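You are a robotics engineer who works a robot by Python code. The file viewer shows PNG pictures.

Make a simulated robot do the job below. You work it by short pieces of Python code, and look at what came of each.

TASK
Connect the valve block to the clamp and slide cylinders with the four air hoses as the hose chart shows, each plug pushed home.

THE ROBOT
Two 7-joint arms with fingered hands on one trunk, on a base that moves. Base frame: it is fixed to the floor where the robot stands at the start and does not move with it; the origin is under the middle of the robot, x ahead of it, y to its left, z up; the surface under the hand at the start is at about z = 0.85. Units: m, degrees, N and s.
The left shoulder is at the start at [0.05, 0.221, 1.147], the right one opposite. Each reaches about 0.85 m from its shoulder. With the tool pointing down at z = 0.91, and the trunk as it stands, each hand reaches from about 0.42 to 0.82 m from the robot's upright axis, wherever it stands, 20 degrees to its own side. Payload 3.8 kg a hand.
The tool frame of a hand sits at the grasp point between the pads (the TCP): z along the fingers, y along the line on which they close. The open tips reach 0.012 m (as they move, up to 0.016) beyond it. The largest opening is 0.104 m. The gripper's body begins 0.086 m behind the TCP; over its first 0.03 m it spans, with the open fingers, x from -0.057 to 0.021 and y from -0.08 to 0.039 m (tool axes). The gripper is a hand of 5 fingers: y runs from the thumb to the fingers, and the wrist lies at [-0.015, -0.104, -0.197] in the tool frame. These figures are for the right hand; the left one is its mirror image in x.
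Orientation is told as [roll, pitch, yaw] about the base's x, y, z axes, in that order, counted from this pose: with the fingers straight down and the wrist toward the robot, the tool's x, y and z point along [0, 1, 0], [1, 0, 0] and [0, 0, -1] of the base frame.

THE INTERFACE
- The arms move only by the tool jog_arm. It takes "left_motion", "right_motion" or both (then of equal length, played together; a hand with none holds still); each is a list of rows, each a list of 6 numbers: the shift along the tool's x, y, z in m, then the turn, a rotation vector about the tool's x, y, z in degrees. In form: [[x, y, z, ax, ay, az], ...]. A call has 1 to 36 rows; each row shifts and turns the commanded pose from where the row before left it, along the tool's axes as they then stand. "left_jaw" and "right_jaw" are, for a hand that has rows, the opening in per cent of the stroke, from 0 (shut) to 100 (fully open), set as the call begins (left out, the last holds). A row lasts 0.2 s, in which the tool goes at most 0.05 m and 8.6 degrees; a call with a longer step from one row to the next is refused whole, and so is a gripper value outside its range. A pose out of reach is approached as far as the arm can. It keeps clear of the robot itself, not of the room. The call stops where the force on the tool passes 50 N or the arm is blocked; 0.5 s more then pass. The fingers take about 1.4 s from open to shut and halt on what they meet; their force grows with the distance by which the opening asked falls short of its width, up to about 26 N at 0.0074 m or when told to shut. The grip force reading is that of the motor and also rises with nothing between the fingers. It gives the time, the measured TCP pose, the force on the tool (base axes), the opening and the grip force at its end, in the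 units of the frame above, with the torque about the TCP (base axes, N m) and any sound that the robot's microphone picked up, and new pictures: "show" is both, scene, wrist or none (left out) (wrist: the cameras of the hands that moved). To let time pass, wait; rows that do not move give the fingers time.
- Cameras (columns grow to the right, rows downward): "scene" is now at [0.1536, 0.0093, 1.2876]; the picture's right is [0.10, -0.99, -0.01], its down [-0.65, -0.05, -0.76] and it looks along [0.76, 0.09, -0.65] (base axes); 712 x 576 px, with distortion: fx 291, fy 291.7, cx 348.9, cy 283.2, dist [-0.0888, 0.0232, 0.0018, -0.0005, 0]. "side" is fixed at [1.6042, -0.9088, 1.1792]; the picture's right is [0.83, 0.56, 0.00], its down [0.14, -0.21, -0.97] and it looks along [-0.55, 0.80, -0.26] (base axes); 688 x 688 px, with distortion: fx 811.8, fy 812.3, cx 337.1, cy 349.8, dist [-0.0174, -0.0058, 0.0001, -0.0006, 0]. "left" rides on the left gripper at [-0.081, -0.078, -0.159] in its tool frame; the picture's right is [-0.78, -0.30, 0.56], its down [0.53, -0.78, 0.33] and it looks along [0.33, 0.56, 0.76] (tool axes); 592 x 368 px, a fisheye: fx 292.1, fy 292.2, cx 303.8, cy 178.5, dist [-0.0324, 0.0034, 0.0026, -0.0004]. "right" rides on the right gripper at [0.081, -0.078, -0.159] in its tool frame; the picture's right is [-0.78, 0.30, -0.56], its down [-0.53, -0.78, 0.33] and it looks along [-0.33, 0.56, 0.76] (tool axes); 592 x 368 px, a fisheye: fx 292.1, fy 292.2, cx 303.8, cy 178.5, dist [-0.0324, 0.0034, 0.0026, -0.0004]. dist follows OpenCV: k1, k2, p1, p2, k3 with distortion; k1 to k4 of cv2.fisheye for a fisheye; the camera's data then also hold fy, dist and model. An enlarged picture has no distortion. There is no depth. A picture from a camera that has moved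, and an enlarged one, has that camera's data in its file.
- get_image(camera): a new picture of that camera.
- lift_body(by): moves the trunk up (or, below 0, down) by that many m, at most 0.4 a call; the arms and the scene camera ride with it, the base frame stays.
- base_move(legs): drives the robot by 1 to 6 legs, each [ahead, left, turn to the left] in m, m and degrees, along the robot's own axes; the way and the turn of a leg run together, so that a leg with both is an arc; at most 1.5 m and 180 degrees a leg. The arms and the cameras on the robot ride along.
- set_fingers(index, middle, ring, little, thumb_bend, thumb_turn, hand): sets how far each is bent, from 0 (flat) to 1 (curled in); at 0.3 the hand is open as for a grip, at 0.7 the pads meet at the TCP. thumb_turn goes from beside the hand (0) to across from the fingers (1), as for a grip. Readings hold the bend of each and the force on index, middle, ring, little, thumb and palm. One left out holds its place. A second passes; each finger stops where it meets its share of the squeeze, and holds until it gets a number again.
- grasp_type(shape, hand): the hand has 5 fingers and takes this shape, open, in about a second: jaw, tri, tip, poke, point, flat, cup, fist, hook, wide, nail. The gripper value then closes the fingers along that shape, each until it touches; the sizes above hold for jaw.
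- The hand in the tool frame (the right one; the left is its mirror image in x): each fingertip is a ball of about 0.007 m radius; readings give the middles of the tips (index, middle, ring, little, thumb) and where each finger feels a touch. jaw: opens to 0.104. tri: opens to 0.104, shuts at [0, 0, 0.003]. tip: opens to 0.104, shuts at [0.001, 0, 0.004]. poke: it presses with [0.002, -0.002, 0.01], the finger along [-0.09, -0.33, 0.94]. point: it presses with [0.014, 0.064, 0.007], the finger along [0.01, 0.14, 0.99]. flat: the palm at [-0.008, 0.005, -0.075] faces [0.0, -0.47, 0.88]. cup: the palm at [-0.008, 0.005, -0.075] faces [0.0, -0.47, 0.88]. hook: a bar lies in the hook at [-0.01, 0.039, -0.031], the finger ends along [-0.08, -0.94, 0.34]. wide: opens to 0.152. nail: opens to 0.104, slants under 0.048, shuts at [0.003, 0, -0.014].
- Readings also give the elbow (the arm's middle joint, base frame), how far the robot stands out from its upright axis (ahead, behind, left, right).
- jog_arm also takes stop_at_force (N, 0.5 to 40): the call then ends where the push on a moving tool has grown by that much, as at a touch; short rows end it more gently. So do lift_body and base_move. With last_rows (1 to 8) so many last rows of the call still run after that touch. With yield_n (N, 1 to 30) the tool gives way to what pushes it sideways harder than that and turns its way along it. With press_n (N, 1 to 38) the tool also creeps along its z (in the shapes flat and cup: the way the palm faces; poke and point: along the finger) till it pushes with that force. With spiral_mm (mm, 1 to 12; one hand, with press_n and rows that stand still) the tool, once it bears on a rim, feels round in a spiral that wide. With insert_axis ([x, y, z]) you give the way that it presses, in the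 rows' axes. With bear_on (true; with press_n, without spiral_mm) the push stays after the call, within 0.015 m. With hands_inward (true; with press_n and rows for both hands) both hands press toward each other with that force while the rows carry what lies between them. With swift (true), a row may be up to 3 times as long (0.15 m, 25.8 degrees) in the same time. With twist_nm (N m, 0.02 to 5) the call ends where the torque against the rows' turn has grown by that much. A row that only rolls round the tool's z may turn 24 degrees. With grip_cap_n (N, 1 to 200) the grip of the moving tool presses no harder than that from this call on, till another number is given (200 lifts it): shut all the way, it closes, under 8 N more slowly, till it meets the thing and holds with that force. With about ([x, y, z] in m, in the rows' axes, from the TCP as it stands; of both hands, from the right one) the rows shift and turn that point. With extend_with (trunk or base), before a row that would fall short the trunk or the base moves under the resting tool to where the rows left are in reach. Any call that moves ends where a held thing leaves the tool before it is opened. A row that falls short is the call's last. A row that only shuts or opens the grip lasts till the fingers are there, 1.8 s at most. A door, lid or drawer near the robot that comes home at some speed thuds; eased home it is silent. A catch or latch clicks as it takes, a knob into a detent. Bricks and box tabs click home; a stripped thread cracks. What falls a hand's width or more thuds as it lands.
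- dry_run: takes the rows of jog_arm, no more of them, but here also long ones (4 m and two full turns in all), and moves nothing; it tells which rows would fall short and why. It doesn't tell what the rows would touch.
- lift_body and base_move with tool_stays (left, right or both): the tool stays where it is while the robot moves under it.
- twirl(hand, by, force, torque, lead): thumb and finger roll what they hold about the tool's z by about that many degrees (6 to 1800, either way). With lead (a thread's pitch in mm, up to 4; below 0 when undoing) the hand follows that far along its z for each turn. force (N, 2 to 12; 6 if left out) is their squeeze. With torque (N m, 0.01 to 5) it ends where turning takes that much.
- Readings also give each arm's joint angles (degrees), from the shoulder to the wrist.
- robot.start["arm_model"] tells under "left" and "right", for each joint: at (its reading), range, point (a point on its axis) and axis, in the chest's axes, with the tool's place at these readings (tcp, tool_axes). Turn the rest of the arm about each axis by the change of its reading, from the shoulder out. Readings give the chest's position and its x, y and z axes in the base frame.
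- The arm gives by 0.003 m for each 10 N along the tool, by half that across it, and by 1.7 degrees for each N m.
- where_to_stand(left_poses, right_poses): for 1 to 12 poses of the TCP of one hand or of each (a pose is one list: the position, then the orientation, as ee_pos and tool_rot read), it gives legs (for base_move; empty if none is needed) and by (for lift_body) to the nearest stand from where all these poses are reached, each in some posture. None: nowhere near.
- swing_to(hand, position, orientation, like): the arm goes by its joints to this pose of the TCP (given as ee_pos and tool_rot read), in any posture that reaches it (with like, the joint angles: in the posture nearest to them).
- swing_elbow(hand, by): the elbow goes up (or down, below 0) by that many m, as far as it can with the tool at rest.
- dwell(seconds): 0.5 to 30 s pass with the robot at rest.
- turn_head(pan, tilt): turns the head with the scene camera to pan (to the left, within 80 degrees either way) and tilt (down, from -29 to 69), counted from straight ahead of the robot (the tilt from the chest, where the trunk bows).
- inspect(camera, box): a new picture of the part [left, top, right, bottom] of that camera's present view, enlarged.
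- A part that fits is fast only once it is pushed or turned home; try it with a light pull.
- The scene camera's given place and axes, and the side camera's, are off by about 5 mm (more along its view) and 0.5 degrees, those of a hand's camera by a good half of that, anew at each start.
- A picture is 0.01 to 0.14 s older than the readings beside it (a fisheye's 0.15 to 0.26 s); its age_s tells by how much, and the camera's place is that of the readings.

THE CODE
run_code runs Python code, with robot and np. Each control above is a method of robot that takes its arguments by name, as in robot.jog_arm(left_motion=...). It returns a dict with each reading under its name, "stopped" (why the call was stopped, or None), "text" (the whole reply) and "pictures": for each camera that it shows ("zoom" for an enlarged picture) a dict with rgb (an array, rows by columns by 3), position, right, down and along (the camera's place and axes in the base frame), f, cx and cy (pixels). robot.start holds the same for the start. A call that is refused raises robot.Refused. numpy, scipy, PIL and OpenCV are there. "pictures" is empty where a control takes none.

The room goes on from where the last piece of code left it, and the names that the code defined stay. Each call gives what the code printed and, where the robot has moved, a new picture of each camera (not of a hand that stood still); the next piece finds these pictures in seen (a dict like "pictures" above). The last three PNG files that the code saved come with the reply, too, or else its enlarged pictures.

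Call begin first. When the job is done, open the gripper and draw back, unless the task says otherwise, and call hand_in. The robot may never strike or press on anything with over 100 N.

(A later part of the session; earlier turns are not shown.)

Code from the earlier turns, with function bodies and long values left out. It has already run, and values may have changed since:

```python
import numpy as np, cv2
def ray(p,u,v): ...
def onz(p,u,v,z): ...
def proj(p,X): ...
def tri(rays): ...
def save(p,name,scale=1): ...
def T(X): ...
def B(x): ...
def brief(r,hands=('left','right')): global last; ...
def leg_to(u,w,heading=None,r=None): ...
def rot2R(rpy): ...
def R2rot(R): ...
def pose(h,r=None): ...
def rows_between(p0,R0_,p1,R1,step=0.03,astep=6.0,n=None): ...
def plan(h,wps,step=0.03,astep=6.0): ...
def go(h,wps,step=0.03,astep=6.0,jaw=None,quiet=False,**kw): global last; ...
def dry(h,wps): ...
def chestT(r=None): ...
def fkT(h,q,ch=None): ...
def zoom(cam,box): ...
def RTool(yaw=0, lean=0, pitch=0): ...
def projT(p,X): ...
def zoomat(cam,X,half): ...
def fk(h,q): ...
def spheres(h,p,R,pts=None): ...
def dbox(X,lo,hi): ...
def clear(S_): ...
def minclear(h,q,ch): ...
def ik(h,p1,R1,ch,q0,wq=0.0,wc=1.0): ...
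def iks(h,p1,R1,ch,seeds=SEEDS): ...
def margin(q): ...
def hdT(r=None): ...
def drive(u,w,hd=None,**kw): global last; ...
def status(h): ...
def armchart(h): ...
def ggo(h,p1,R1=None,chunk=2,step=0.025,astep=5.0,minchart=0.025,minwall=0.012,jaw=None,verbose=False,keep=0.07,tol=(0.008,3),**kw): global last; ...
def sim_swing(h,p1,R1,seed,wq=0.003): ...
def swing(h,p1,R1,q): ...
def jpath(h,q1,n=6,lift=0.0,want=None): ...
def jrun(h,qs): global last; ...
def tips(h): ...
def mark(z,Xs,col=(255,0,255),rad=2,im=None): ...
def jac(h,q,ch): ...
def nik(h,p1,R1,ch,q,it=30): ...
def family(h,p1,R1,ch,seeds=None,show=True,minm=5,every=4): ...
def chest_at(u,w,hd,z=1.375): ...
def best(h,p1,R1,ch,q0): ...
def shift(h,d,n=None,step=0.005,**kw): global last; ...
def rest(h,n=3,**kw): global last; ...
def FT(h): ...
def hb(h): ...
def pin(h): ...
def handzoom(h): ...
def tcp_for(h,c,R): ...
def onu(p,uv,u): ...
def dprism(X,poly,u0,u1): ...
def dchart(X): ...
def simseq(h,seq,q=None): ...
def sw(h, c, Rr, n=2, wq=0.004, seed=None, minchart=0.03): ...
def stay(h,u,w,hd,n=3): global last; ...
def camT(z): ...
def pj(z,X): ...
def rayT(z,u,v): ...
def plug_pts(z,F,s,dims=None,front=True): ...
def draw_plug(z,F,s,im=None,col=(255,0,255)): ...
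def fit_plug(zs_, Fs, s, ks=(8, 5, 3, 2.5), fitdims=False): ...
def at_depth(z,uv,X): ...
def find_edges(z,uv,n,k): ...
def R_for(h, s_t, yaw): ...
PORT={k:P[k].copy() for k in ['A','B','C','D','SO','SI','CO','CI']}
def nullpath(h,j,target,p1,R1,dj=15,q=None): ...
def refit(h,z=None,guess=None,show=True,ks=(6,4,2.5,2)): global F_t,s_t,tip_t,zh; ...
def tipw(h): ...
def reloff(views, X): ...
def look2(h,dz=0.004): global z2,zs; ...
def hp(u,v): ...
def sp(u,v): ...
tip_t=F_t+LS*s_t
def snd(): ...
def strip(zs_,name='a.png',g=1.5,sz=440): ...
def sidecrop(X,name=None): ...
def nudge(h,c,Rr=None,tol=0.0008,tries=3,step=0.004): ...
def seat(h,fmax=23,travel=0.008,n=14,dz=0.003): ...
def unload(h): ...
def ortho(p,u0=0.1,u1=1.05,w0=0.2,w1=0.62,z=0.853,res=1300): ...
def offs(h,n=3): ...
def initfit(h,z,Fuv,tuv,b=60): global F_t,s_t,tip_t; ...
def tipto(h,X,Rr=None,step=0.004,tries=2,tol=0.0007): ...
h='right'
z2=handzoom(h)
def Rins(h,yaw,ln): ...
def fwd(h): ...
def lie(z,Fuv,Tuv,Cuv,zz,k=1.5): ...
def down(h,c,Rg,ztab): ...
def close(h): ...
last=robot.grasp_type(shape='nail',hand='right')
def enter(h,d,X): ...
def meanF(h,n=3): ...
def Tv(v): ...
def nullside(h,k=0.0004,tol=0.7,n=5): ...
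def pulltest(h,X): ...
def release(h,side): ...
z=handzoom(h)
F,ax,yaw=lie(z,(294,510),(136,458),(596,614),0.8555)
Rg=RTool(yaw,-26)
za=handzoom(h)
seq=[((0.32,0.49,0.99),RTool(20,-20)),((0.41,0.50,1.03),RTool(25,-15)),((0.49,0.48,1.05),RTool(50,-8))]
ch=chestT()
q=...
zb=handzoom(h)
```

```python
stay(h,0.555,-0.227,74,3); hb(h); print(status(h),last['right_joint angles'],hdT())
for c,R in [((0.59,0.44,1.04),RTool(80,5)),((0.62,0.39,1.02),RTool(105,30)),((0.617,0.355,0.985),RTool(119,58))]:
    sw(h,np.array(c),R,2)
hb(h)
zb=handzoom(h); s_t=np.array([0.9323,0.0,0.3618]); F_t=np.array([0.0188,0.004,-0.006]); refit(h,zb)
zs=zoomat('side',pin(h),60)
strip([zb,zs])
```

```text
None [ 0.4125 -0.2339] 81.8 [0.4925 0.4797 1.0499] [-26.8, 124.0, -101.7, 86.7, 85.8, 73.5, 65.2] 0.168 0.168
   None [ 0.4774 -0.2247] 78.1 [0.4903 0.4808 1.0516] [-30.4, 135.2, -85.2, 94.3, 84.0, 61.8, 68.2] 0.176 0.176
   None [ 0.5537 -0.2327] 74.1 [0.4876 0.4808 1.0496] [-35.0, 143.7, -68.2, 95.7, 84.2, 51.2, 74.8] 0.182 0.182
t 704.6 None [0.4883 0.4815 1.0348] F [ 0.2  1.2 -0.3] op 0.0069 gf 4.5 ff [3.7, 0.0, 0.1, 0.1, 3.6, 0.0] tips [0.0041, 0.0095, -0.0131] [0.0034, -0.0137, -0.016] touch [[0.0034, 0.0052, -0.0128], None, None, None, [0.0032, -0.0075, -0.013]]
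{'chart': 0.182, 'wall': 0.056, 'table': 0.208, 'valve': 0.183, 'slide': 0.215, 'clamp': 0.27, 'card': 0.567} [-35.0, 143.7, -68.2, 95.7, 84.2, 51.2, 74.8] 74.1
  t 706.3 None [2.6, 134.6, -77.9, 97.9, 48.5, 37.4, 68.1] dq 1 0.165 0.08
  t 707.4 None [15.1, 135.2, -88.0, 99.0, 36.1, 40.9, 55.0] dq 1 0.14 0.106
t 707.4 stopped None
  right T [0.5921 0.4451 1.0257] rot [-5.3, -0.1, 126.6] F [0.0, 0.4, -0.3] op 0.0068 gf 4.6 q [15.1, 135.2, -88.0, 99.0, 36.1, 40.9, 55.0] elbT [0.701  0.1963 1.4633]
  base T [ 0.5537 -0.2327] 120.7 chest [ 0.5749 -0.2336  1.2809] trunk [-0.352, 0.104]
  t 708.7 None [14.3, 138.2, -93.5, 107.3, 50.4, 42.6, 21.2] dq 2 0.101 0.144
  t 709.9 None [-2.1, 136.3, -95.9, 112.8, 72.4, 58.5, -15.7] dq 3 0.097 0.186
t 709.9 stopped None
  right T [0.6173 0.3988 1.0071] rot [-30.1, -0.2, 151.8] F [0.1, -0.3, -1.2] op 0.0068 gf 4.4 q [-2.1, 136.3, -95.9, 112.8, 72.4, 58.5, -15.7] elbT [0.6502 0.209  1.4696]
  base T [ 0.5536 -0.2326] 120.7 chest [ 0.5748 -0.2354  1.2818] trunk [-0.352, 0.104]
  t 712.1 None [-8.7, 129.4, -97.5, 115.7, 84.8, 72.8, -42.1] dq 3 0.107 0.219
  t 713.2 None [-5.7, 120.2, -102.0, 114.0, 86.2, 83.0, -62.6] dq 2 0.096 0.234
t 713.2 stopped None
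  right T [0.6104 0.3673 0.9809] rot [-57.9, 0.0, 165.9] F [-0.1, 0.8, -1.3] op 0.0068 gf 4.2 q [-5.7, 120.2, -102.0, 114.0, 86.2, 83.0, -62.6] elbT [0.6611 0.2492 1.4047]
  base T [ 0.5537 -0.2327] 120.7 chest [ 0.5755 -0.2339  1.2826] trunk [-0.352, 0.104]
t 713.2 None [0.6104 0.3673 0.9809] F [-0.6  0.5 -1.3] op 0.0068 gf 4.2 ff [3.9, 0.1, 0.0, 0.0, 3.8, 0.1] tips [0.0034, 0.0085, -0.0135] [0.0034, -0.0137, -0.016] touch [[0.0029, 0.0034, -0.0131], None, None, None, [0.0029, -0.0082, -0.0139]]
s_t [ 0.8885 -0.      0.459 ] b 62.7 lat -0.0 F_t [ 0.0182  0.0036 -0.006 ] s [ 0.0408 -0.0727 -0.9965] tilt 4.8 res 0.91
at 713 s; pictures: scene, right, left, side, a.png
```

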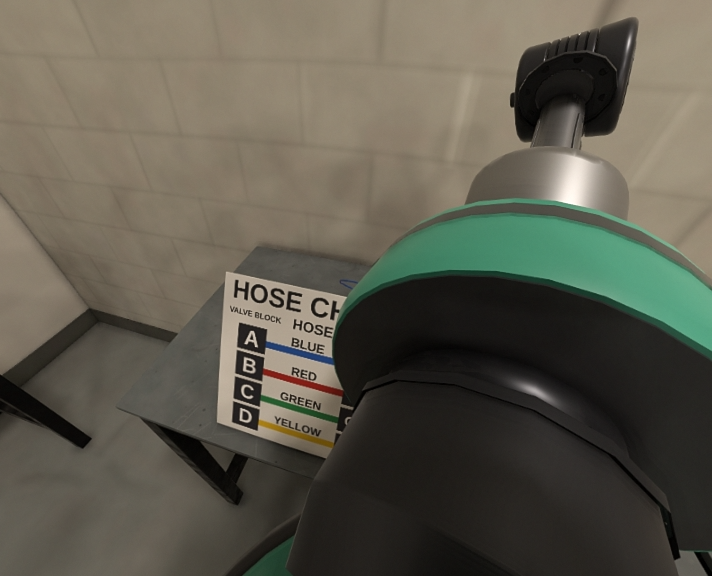

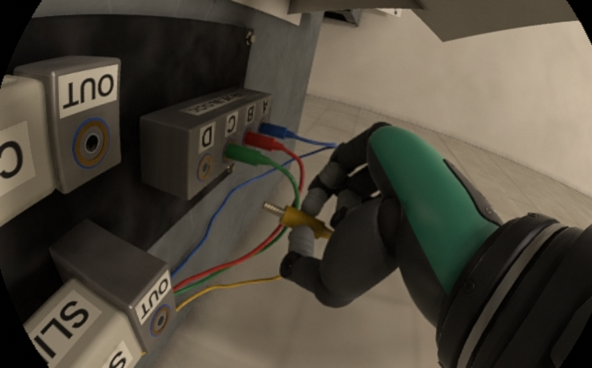

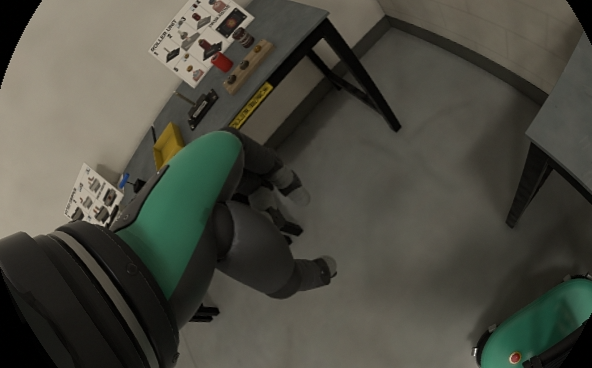

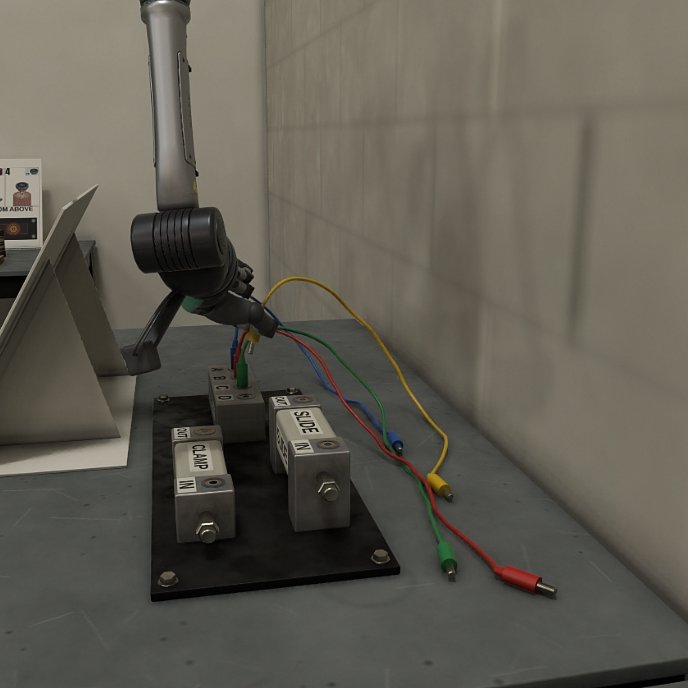

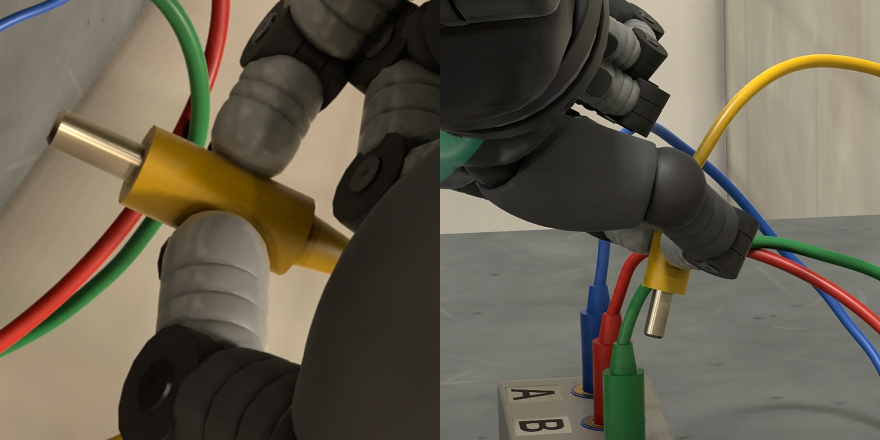

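```python
k=592/440
initfit(h,zb,(138*k,166*k),(56*k,127*k),b=78)
def plane(z,a,b):
    r1=rayT(z,*a); r2=rayT(z,*b)
    d1=r1[1] if isinstance(r1,(tuple,list)) else r1; d2=r2[1] if isinstance(r2,(tuple,list)) else r2
    n=np.cross(d1,d2); return n/np.linalg.norm(n)
ks=zs['rgb'].shape[1]/440
n1=plane(zb,(56*k,127*k),(335*k,262*k)); n2=plane(zs,(214*ks,336*ks),(236*ks,236*ks))
s=np.cross(n1,n2); s/=np.linalg.norm(s); s*=-np.sign(s[2]); print(s,pose(h)[1].T@s, np.degrees(np.arccos(abs(n1@n2))))
sf=pose(h)[1]@s_t; print(sf,n1@sf,n2@sf)
save(zb['rgb'],'zh.png',1.5)
```

```text
s_t [ 0.9706 -0.0115  0.2406] b 76.1 lat -0.7 F_t [ 0.0197  0.0016 -0.0082] s [ 0.1627 -0.2664 -0.95  ] tilt 18.2 res 0.34
[ 0.0996 -0.2509 -0.9629] [0.9578 0.036  0.285 ] 26.418645093772646
[ 0.1627 -0.2664 -0.95  ] 0.022548051042314204 -0.007517678377769273
at 713 s; pictures: zh.png
```

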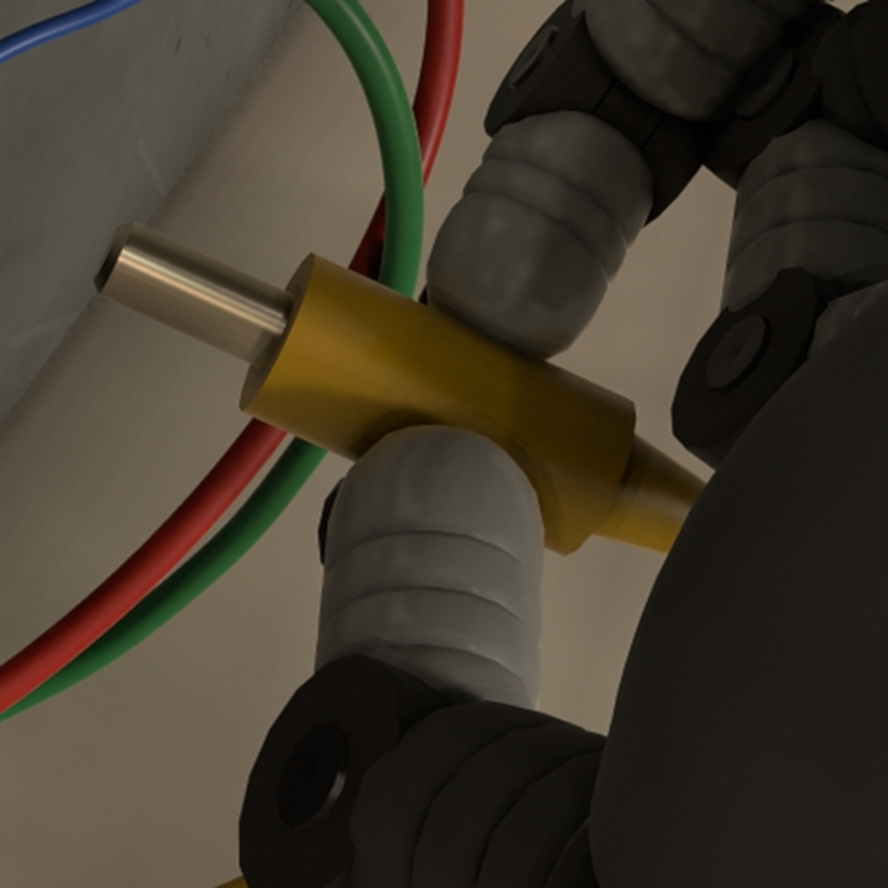

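```python
portD=np.array([0.5635+0.0375,0.3455,0.903])
q=np.array(last['right_joint angles']); ch=chestT()
for yaw in (115,118):
  for ln in (64,67,70):
    R=Rins(h,yaw,ln); p=portD+np.array([0,0,-0.02])-R@tip_t
    res=ik(h,p,R,ch,q,0.002,0.0)
    print(yaw,ln,np.round(res[0]),np.round(res[1],4),minclear(h,res[0],ch),np.round(p+R@np.array([0.081,-0.078,-0.159]),3))
Ri=Rins(h,117,67)
ggo(h,portD+np.array([0,0,0.025])-Ri@tip_t,Ri,step=0.01,keep=0.03); hb(h)
zb=handzoom(h); refit(h,zb,show=False)
tipto(h,portD+np.array([0,0,0.009]),Ri); hb(h); print(tipw(h),status(h))
look2(h)
```

```text
115 64 [  -2.  105. -101.  108.   96.   85.  -74.] 0.0 {'chart': 0.065, 'wall': 0.243, 'table': 0.034, 'valve': 0.004, 'slide': 0.036, 'clamp': 0.018, 'card': 0.392} [0.741 0.235 0.906]
115 67 [  -2.  103. -102.  107.   97.   88.  -77.] 0.0001 {'chart': 0.063, 'wall': 0.245, 'table': 0.026, 'valve': 0.003, 'slide': 0.036, 'clamp': 0.018, 'card': 0.391} [0.741 0.234 0.898]
115 70 [   2.  101. -105.  106.   97.   90.  -80.] 0.0001 {'chart': 0.061, 'wall': 0.247, 'table': 0.017, 'valve': 0.002, 'slide': 0.035, 'clamp': 0.019, 'card': 0.389} [0.741 0.233 0.889]
118 64 [  -3.  104. -101.  106.   93.   85.  -74.] 0.0 {'chart': 0.071, 'wall': 0.241, 'table': 0.034, 'valve': 0.004, 'slide': 0.033, 'clamp': 0.01, 'card': 0.387} [0.746 0.242 0.906]
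118 67 [  -2.  103. -102.  105.   94.   88.  -76.] 0.0001 {'chart': 0.068, 'wall': 0.243, 'table': 0.026, 'valve': 0.003, 'slide': 0.034, 'clamp': 0.01, 'card': 0.385} [0.747 0.241 0.898]
118 70 [   2.  101. -106.  105.   94.   90.  -79.] 0.0001 {'chart': 0.067, 'wall': 0.245, 'table': 0.017, 'valve': 0.002, 'slide': 0.035, 'clamp': 0.011, 'card': 0.383} [0.747 0.24  0.889]
t 714.8 stopped None
  right T [0.5959 0.3619 0.9547] rot [-66.9, -0.5, 163.0] F [0.5, -0.8, 0.5] op 0.0068 gf 4.4 q [-1.4, 111.6, -103.2, 113.4, 93.0, 87.4, -75.4] elbT [0.6789 0.2593 1.3637]
  base T [ 0.5536 -0.2326] 120.7 chest [ 0.5758 -0.2335  1.2826] trunk [-0.352, 0.104]
  err 0.0019 m 0.6 deg swings 0 worst {'chart': 0.072, 'wall': 0.241, 'table': 0.07, 'valve': 0.047, 'slide': 0.052, 'clamp': 0.035, 'card': 0.383}
t 714.8 None [0.5959 0.3619 0.9547] F [ 0.9 -0.2  0.5] op 0.0068 gf 4.4 ff [4.0, 0.1, 0.0, 0.1, 3.9, 0.0] tips [0.0034, 0.0085, -0.0135] [0.002, -0.0136, -0.0153] touch [[0.0021, 0.0038, -0.0118], None, None, None, [0.0023, -0.0081, -0.0131]]
s_t [0.9331 0.0488 0.3562] b 69.1 lat 2.8 F_t [ 0.0195  0.0019 -0.0085] s [-0.0344 -0.06   -0.9976] tilt 4.0 res 0.56
  tip err [-0.4  0.3  0.2] [-1.1, 108.2, -103.4, 110.6, 93.3, 87.9, -76.4] {'chart': 0.07, 'wall': 0.245, 'table': 0.054, 'valve': 0.032, 'slide': 0.043, 'clamp': 0.023, 'card': 0.386}
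t 717.8 None [0.5958 0.3611 0.9402] F [-0.2  0.2  0.6] op 0.0068 gf 4.3 ff [4.1, 0.1, 0.0, 0.0, 3.9, 0.0] tips [0.0034, 0.0085, -0.0135] [0.002, -0.0136, -0.0153] touch [[0.0013, 0.0045, -0.0122], None, None, None, [0.0032, -0.0084, -0.0129]]
[0.6006 0.3458 0.9122] {'chart': 0.07, 'wall': 0.245, 'table': 0.054, 'valve': 0.032, 'slide': 0.043, 'clamp': 0.023, 'card': 0.386}
at 718 s; pictures: scene, right, side, b.png, c.png
```

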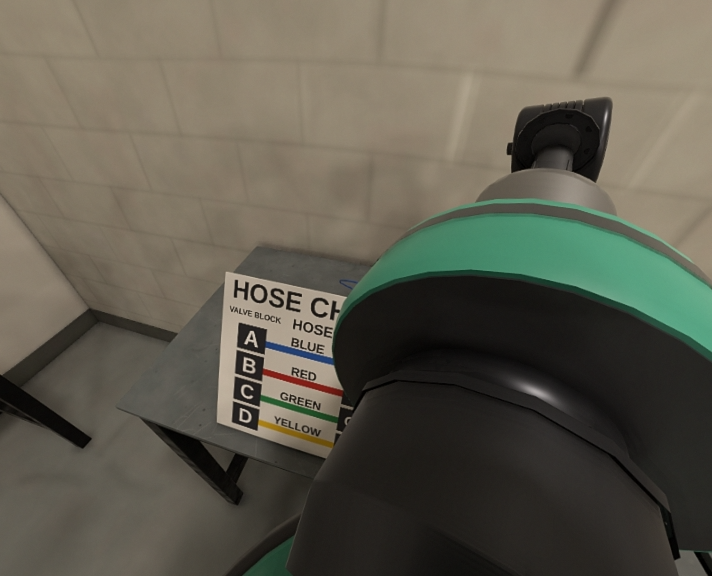

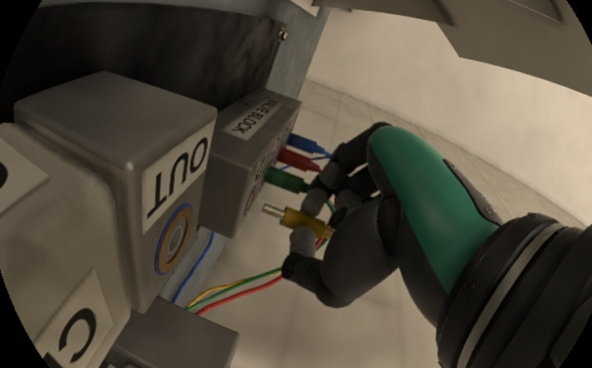

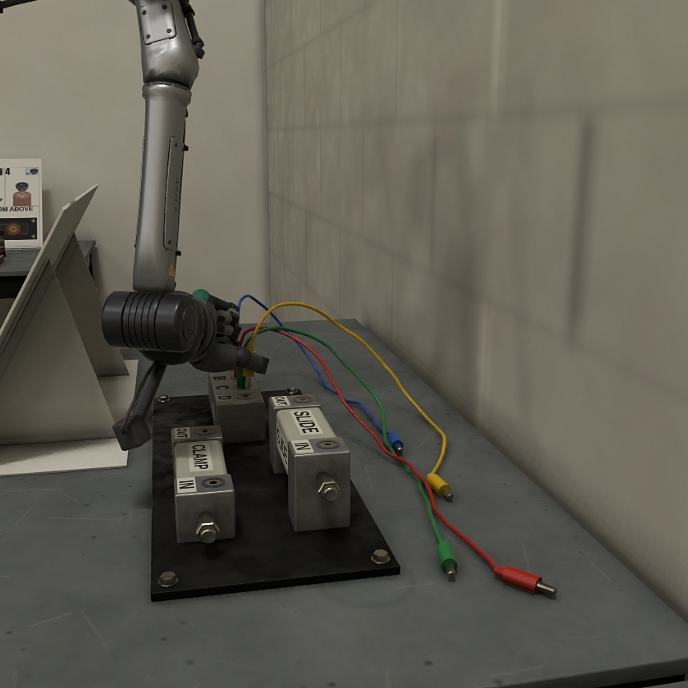

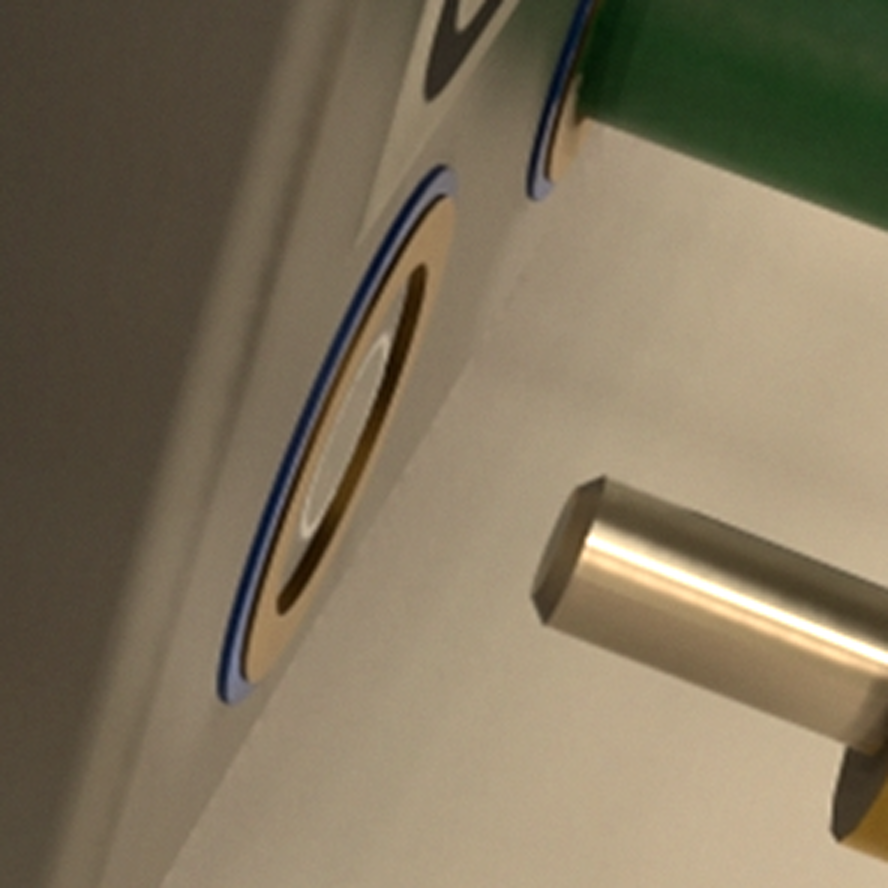

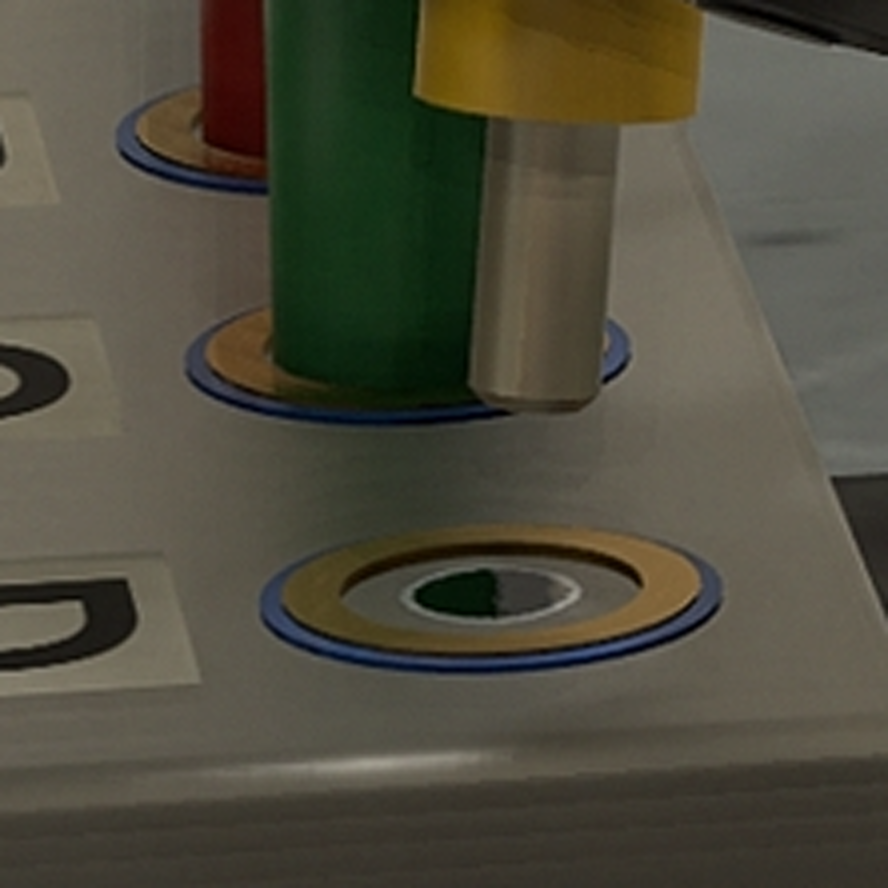

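```python
d,e=reloff([(z2,hp(560,545),hp(345,436)),(zs,sp(534,402),sp(491,594))],PORT['D']); print(d,e)
shift(h,np.array([-d[0]*0.9,-d[1]*0.9,0.0035-d[2]]),n=3); rest(h,2); hb(h); print(tipw(h))
look2(h)
```

```text
[-0.0017  0.0024  0.0085] 3.8519672336262646e-06
t 719.3 None [0.5979 0.3593 0.9332] F [ 0.   0.4 -0.5] op 0.0069 gf 4.8 ff [4.1, 0.1, 0.0, 0.0, 4.2, 0.0] tips [0.0034, 0.0085, -0.0135] [0.0034, -0.0125, -0.0158] touch [[0.0026, 0.003, -0.0128], None, None, None, [0.003, -0.0079, -0.014]]
[0.6026 0.344  0.9051]
at 719 s; pictures: scene, right, side, b.png, c.png
```

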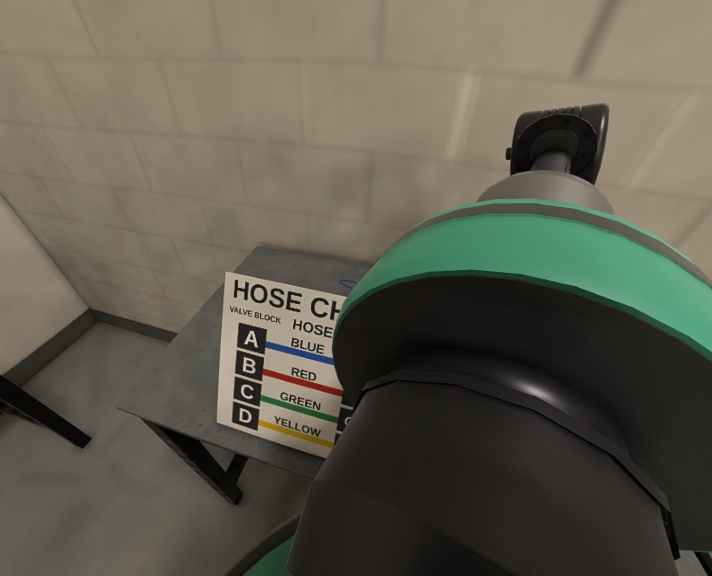

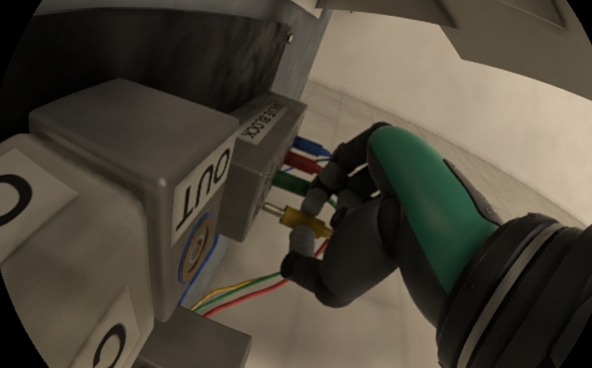

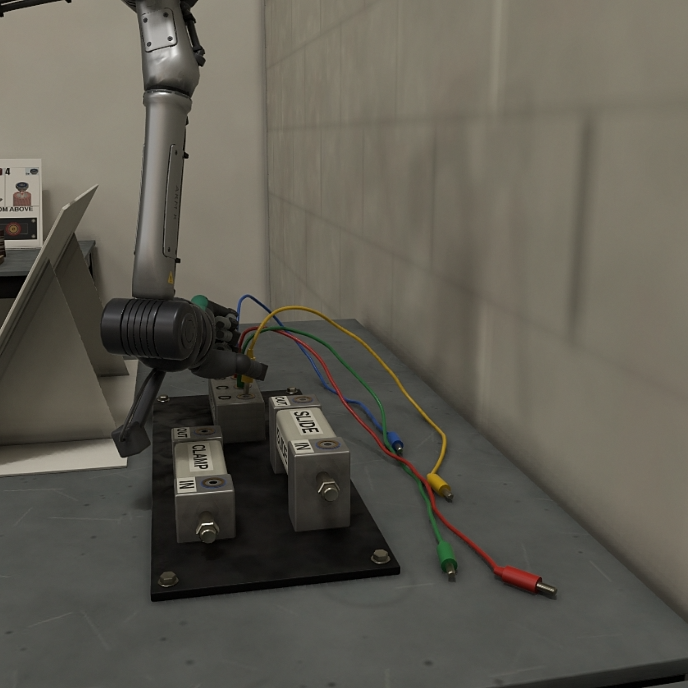

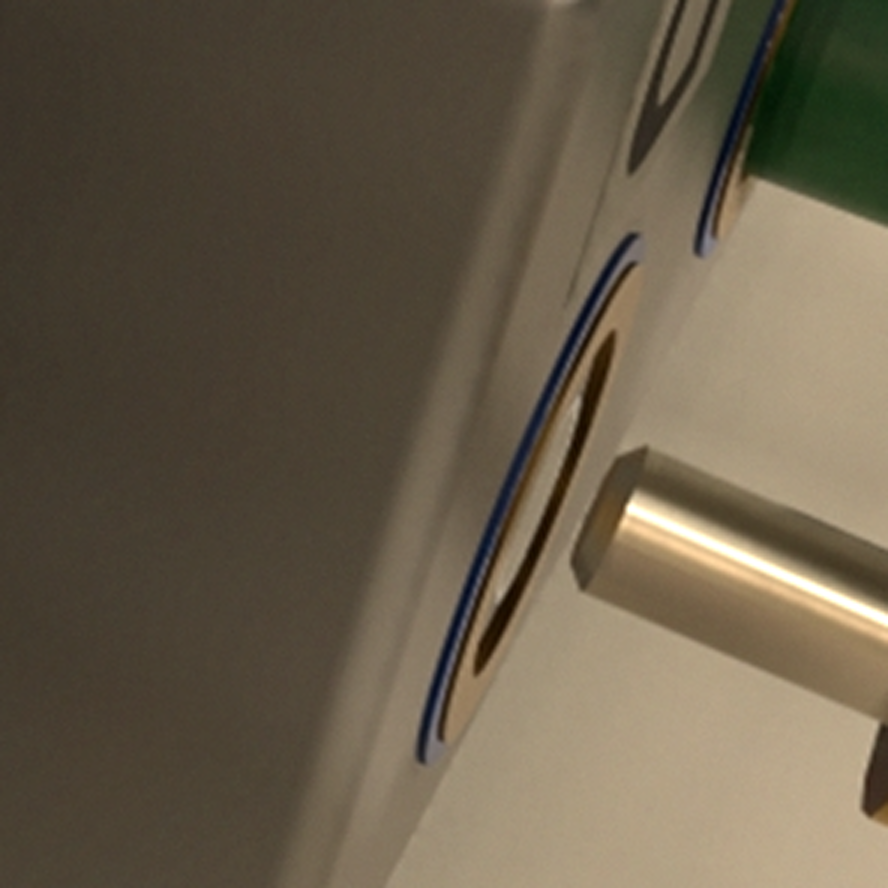

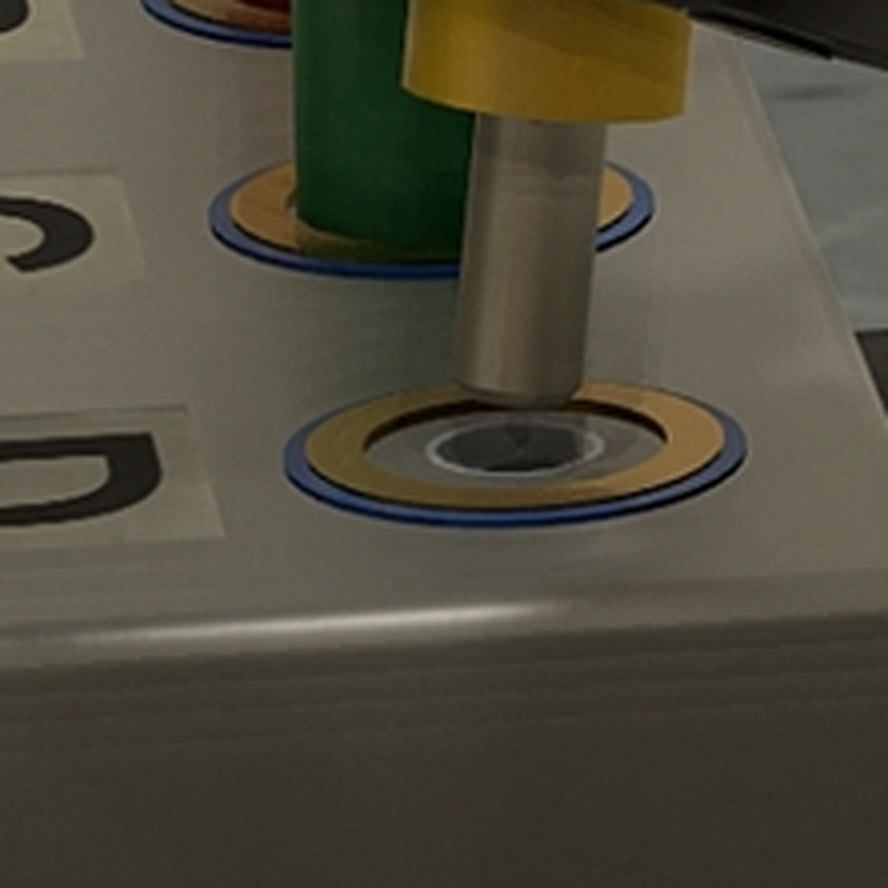

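```python
d,e=reloff([(z2,hp(597,512),hp(535,500)),(zs,sp(520,399),sp(515,447))],PORT['D']); print(d,e)
def enter(h,d,X,corr):
    if np.linalg.norm(d[:2])>0.0008: shift(h,np.array([-d[0],-d[1],0])*0.7,n=1)
    p0=pose(h)[0]
    shift(h,np.array([0,0,-d[2]-0.0055]),n=6,stop_at_force=2.5); hb(h); dd=pose(h)[0]-p0; print('went',dd,'depth',-dd[2]-d[2],FT(h))
    za=handzoom(h); zc=zoomat('side',X+np.array([0,0,0.012]),25)
    if -dd[2]-d[2]<0.002:
        strip([za,zc]); print('NOT IN?'); return False
    shift(h,np.array([corr[0],corr[1],0]),n=2); print(FT(h))
    shift(h,np.array([0,0,-0.004]),n=4,stop_at_force=3); hb(h); print(pose(h)[0]-p0,FT(h))
    zb=handzoom(h); zd=zoomat('side',X+np.array([0,0,0.012]),25)
    strip([zc,zb,zd]); return True
enter(h,d,PORT['D'],(0.0005,-0.0016))
```

```text
[-0.001   0.0003  0.0021] 0.0001888086270672916
t 721.3 None [0.5975 0.3591 0.9286] F [-0.4 -0.3  2.2] op 0.0071 gf 4.4 ff [4.5, 0.1, 0.1, 0.1, 4.4, 0.1] tips [0.0034, 0.0085, -0.0135] [0.0034, -0.0125, -0.0158] touch [[0.003, 0.0031, -0.0117], None, None, None, [0.0031, -0.0084, -0.0142]]
went [-0.0005  0.0001 -0.0052] depth 0.0031202506141053544 [-0.3633 -0.3435  2.2   ]
[0.0197 0.7068 3.4   ]
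t 723.4 stopped in row 4 (right hand): the force on the tool changed by as much as was asked; the commanded pose now lies on the row's line, as far along as the tool got [0.5992 0.3578 0.9257] F [0.2 1.6 0.9] op 0.0073 gf 8.4 ff [7.5, 0.0, 0.0, 0.0, 8.0, 0.0] tips [0.0041, 0.009, -0.0149] [0.0034, -0.0125, -0.0158] touch [[0.0016, 0.0044, -0.0111], None, None, None, [0.0025, -0.0077, -0.0127]]
[ 0.0012 -0.0012 -0.0081] [0.1848 1.5511 0.9   ]
at 723 s; pictures: scene, right, side, a.png
```

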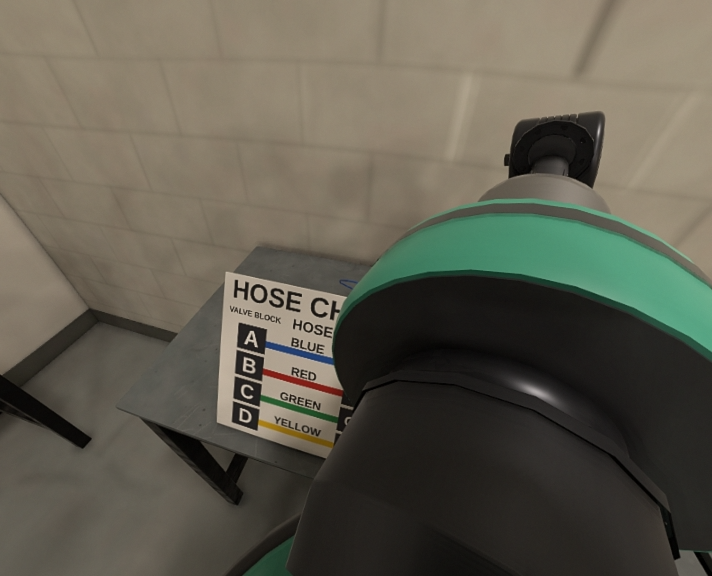

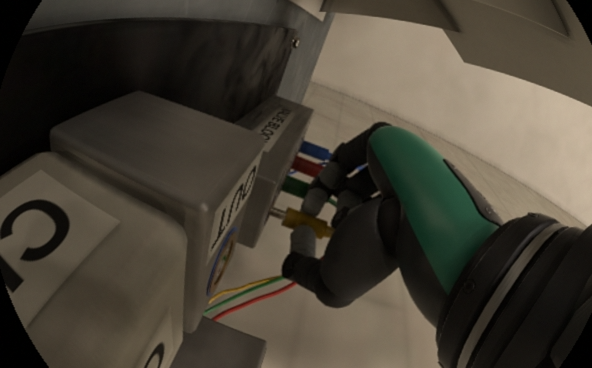

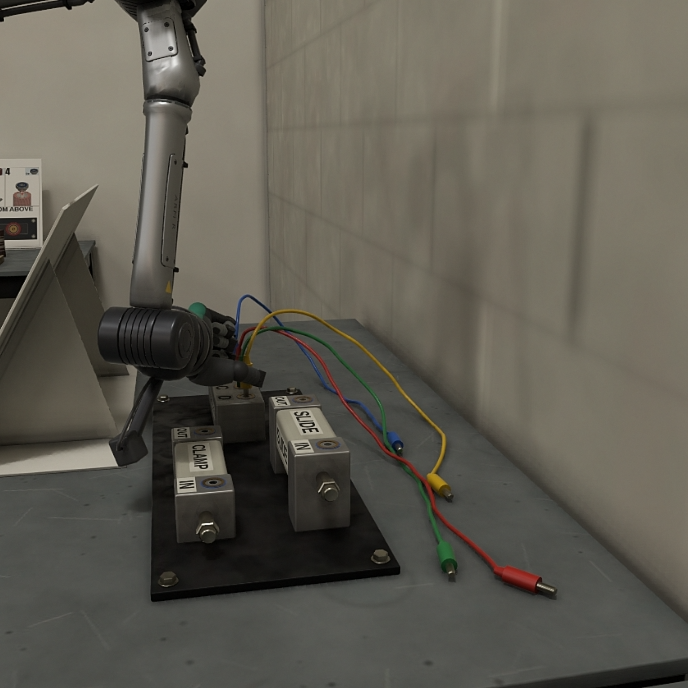

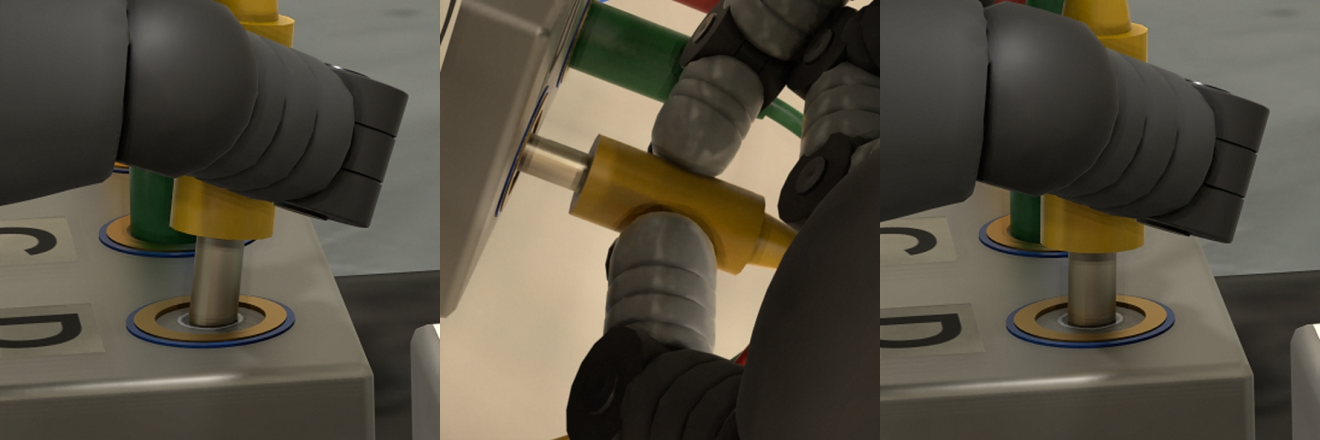

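```python
p0=pose(h)[0]
shift(h,np.array([0.0005,0,-0.005]),n=5,stop_at_force=5,grip_cap_n=14); f=meanF(h); hb(h); print(pose(h)[0]-p0,f)
zb=handzoom(h); zd=zoomat('side',PORT['D']+np.array([0,0,0.012]),25)
strip([zb,zd],sz=600)
```

```text
t 725.9 None [0.5997 0.3575 0.9216] F [0.4 0.2 2.4] op 0.006 gf 14.1 ff [13.2, 0.0, 0.1, 0.1, 13.7, 0.0] tips [0.0042, 0.009, -0.0122] [0.001, -0.0136, -0.0146] touch [[0.0041, 0.0049, -0.0116], None, None, None, [0.0031, -0.0081, -0.0123]]
[ 0.0006 -0.0003 -0.0041] [ 0.709  -0.1966  4.4   ]
at 726 s; pictures: scene, right, side, a.png
```

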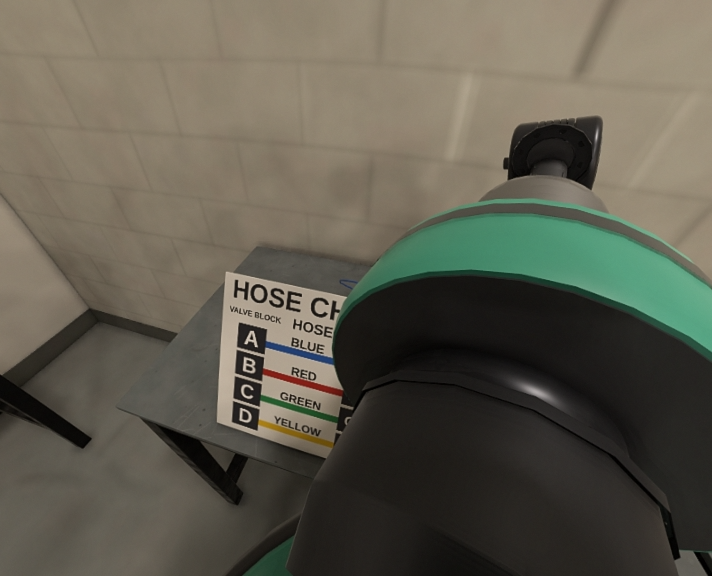

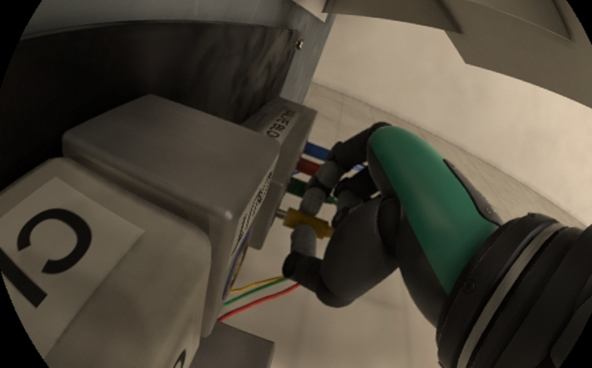

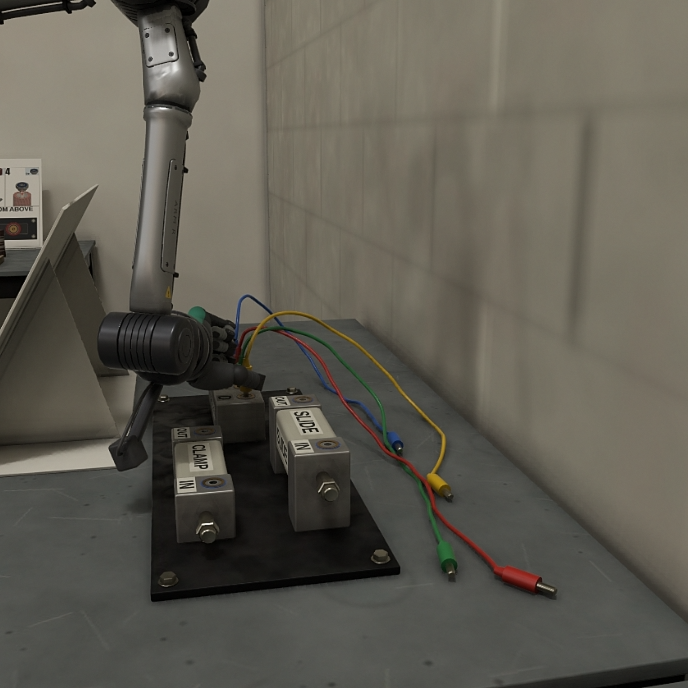

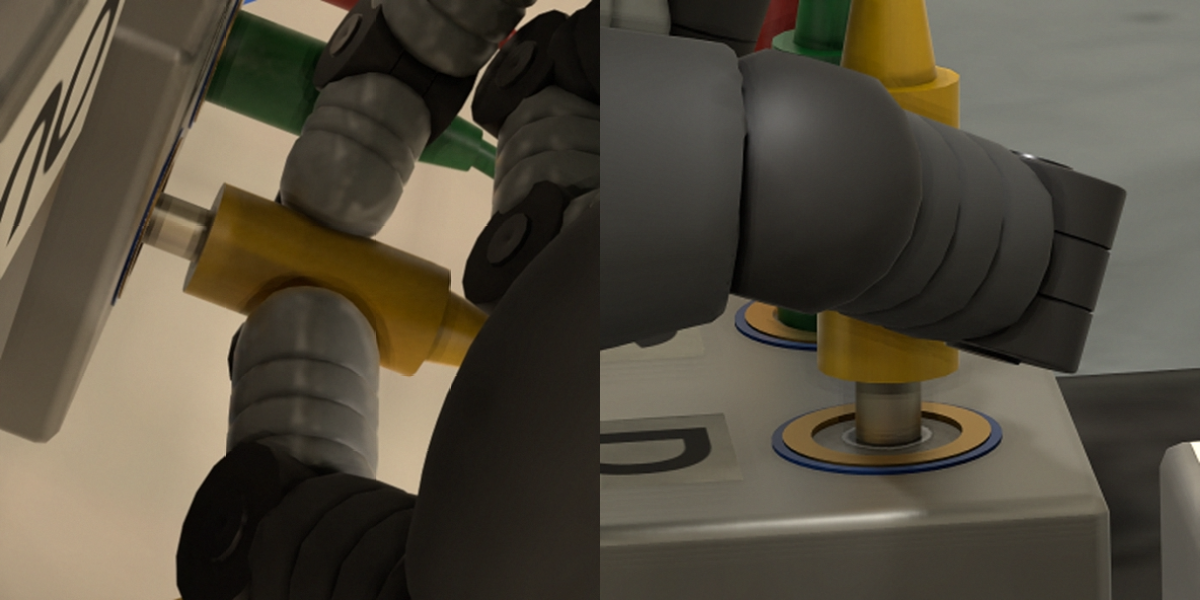

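```python
shift(h,np.array([0,0,-0.003]),n=3,stop_at_force=4); f=meanF(h); print(f,pose(h)[0])
def regrip(h,d):
    unload(h)
    rest(h,5,**{h+'_jaw':19}); hb(h)
    shift(h,d,n=2)
    rest(h,7,**{h+'_jaw':0},grip_cap_n=12); hb(h)
    nullside(h,n=3)
    rest(h,5,**{h+'_jaw':0},grip_cap_n=26); hb(h)
    nullside(h,n=3,tol=1.0)
regrip(h,fwd(h)*0.001+np.array([0,0,0.0045]))
zb=handzoom(h); zd=zoomat('side',PORT['D']+np.array([0,0,0.012]),25)
strip([zb,zd],sz=600)
```

```text
[1.3408 0.8963 2.01  ] [0.6006 0.3571 0.9219]
   unloaded [0.2 1.3 2.4]
t 729.6 None [0.6001 0.3571 0.9215] F [0.8 0.5 0.3] op 0.019 gf 0.1 ff [0.0, 0.0, 0.0, 0.1, 0.1, 0.0] tips [0.0026, 0.0175, -0.0126] [0.0031, -0.0182, -0.015] touch None
t 732.8 None [0.599  0.3582 0.9264] F [0.2 0.9 0.8] op 0.0067 gf 12.1 ff [10.8, 0.0, 0.1, 0.0, 10.8, 0.0] tips [0.0045, 0.0091, -0.0137] [0.0027, -0.013, -0.0167] touch [[0.0039, 0.0053, -0.0138], None, None, None, [0.0031, -0.0078, -0.0136]]
  F [ 0.37 -0.19  1.29] [0.599  0.3582 0.9264]
t 734.6 None [0.599  0.3582 0.9263] F [0. 0. 1.] op 0.0058 gf 26.3 ff [22.1, 0.1, 0.0, 0.1, 22.0, 0.1] tips [0.004, 0.0078, -0.0137] [0.0039, -0.0132, -0.015] touch [[0.0042, 0.0036, -0.012], None, None, None, [0.0038, -0.0078, -0.0137]]
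  F [ 0.9  -0.41  0.37] [0.599  0.3582 0.9263]
at 735 s; pictures: scene, right, side, a.png
```

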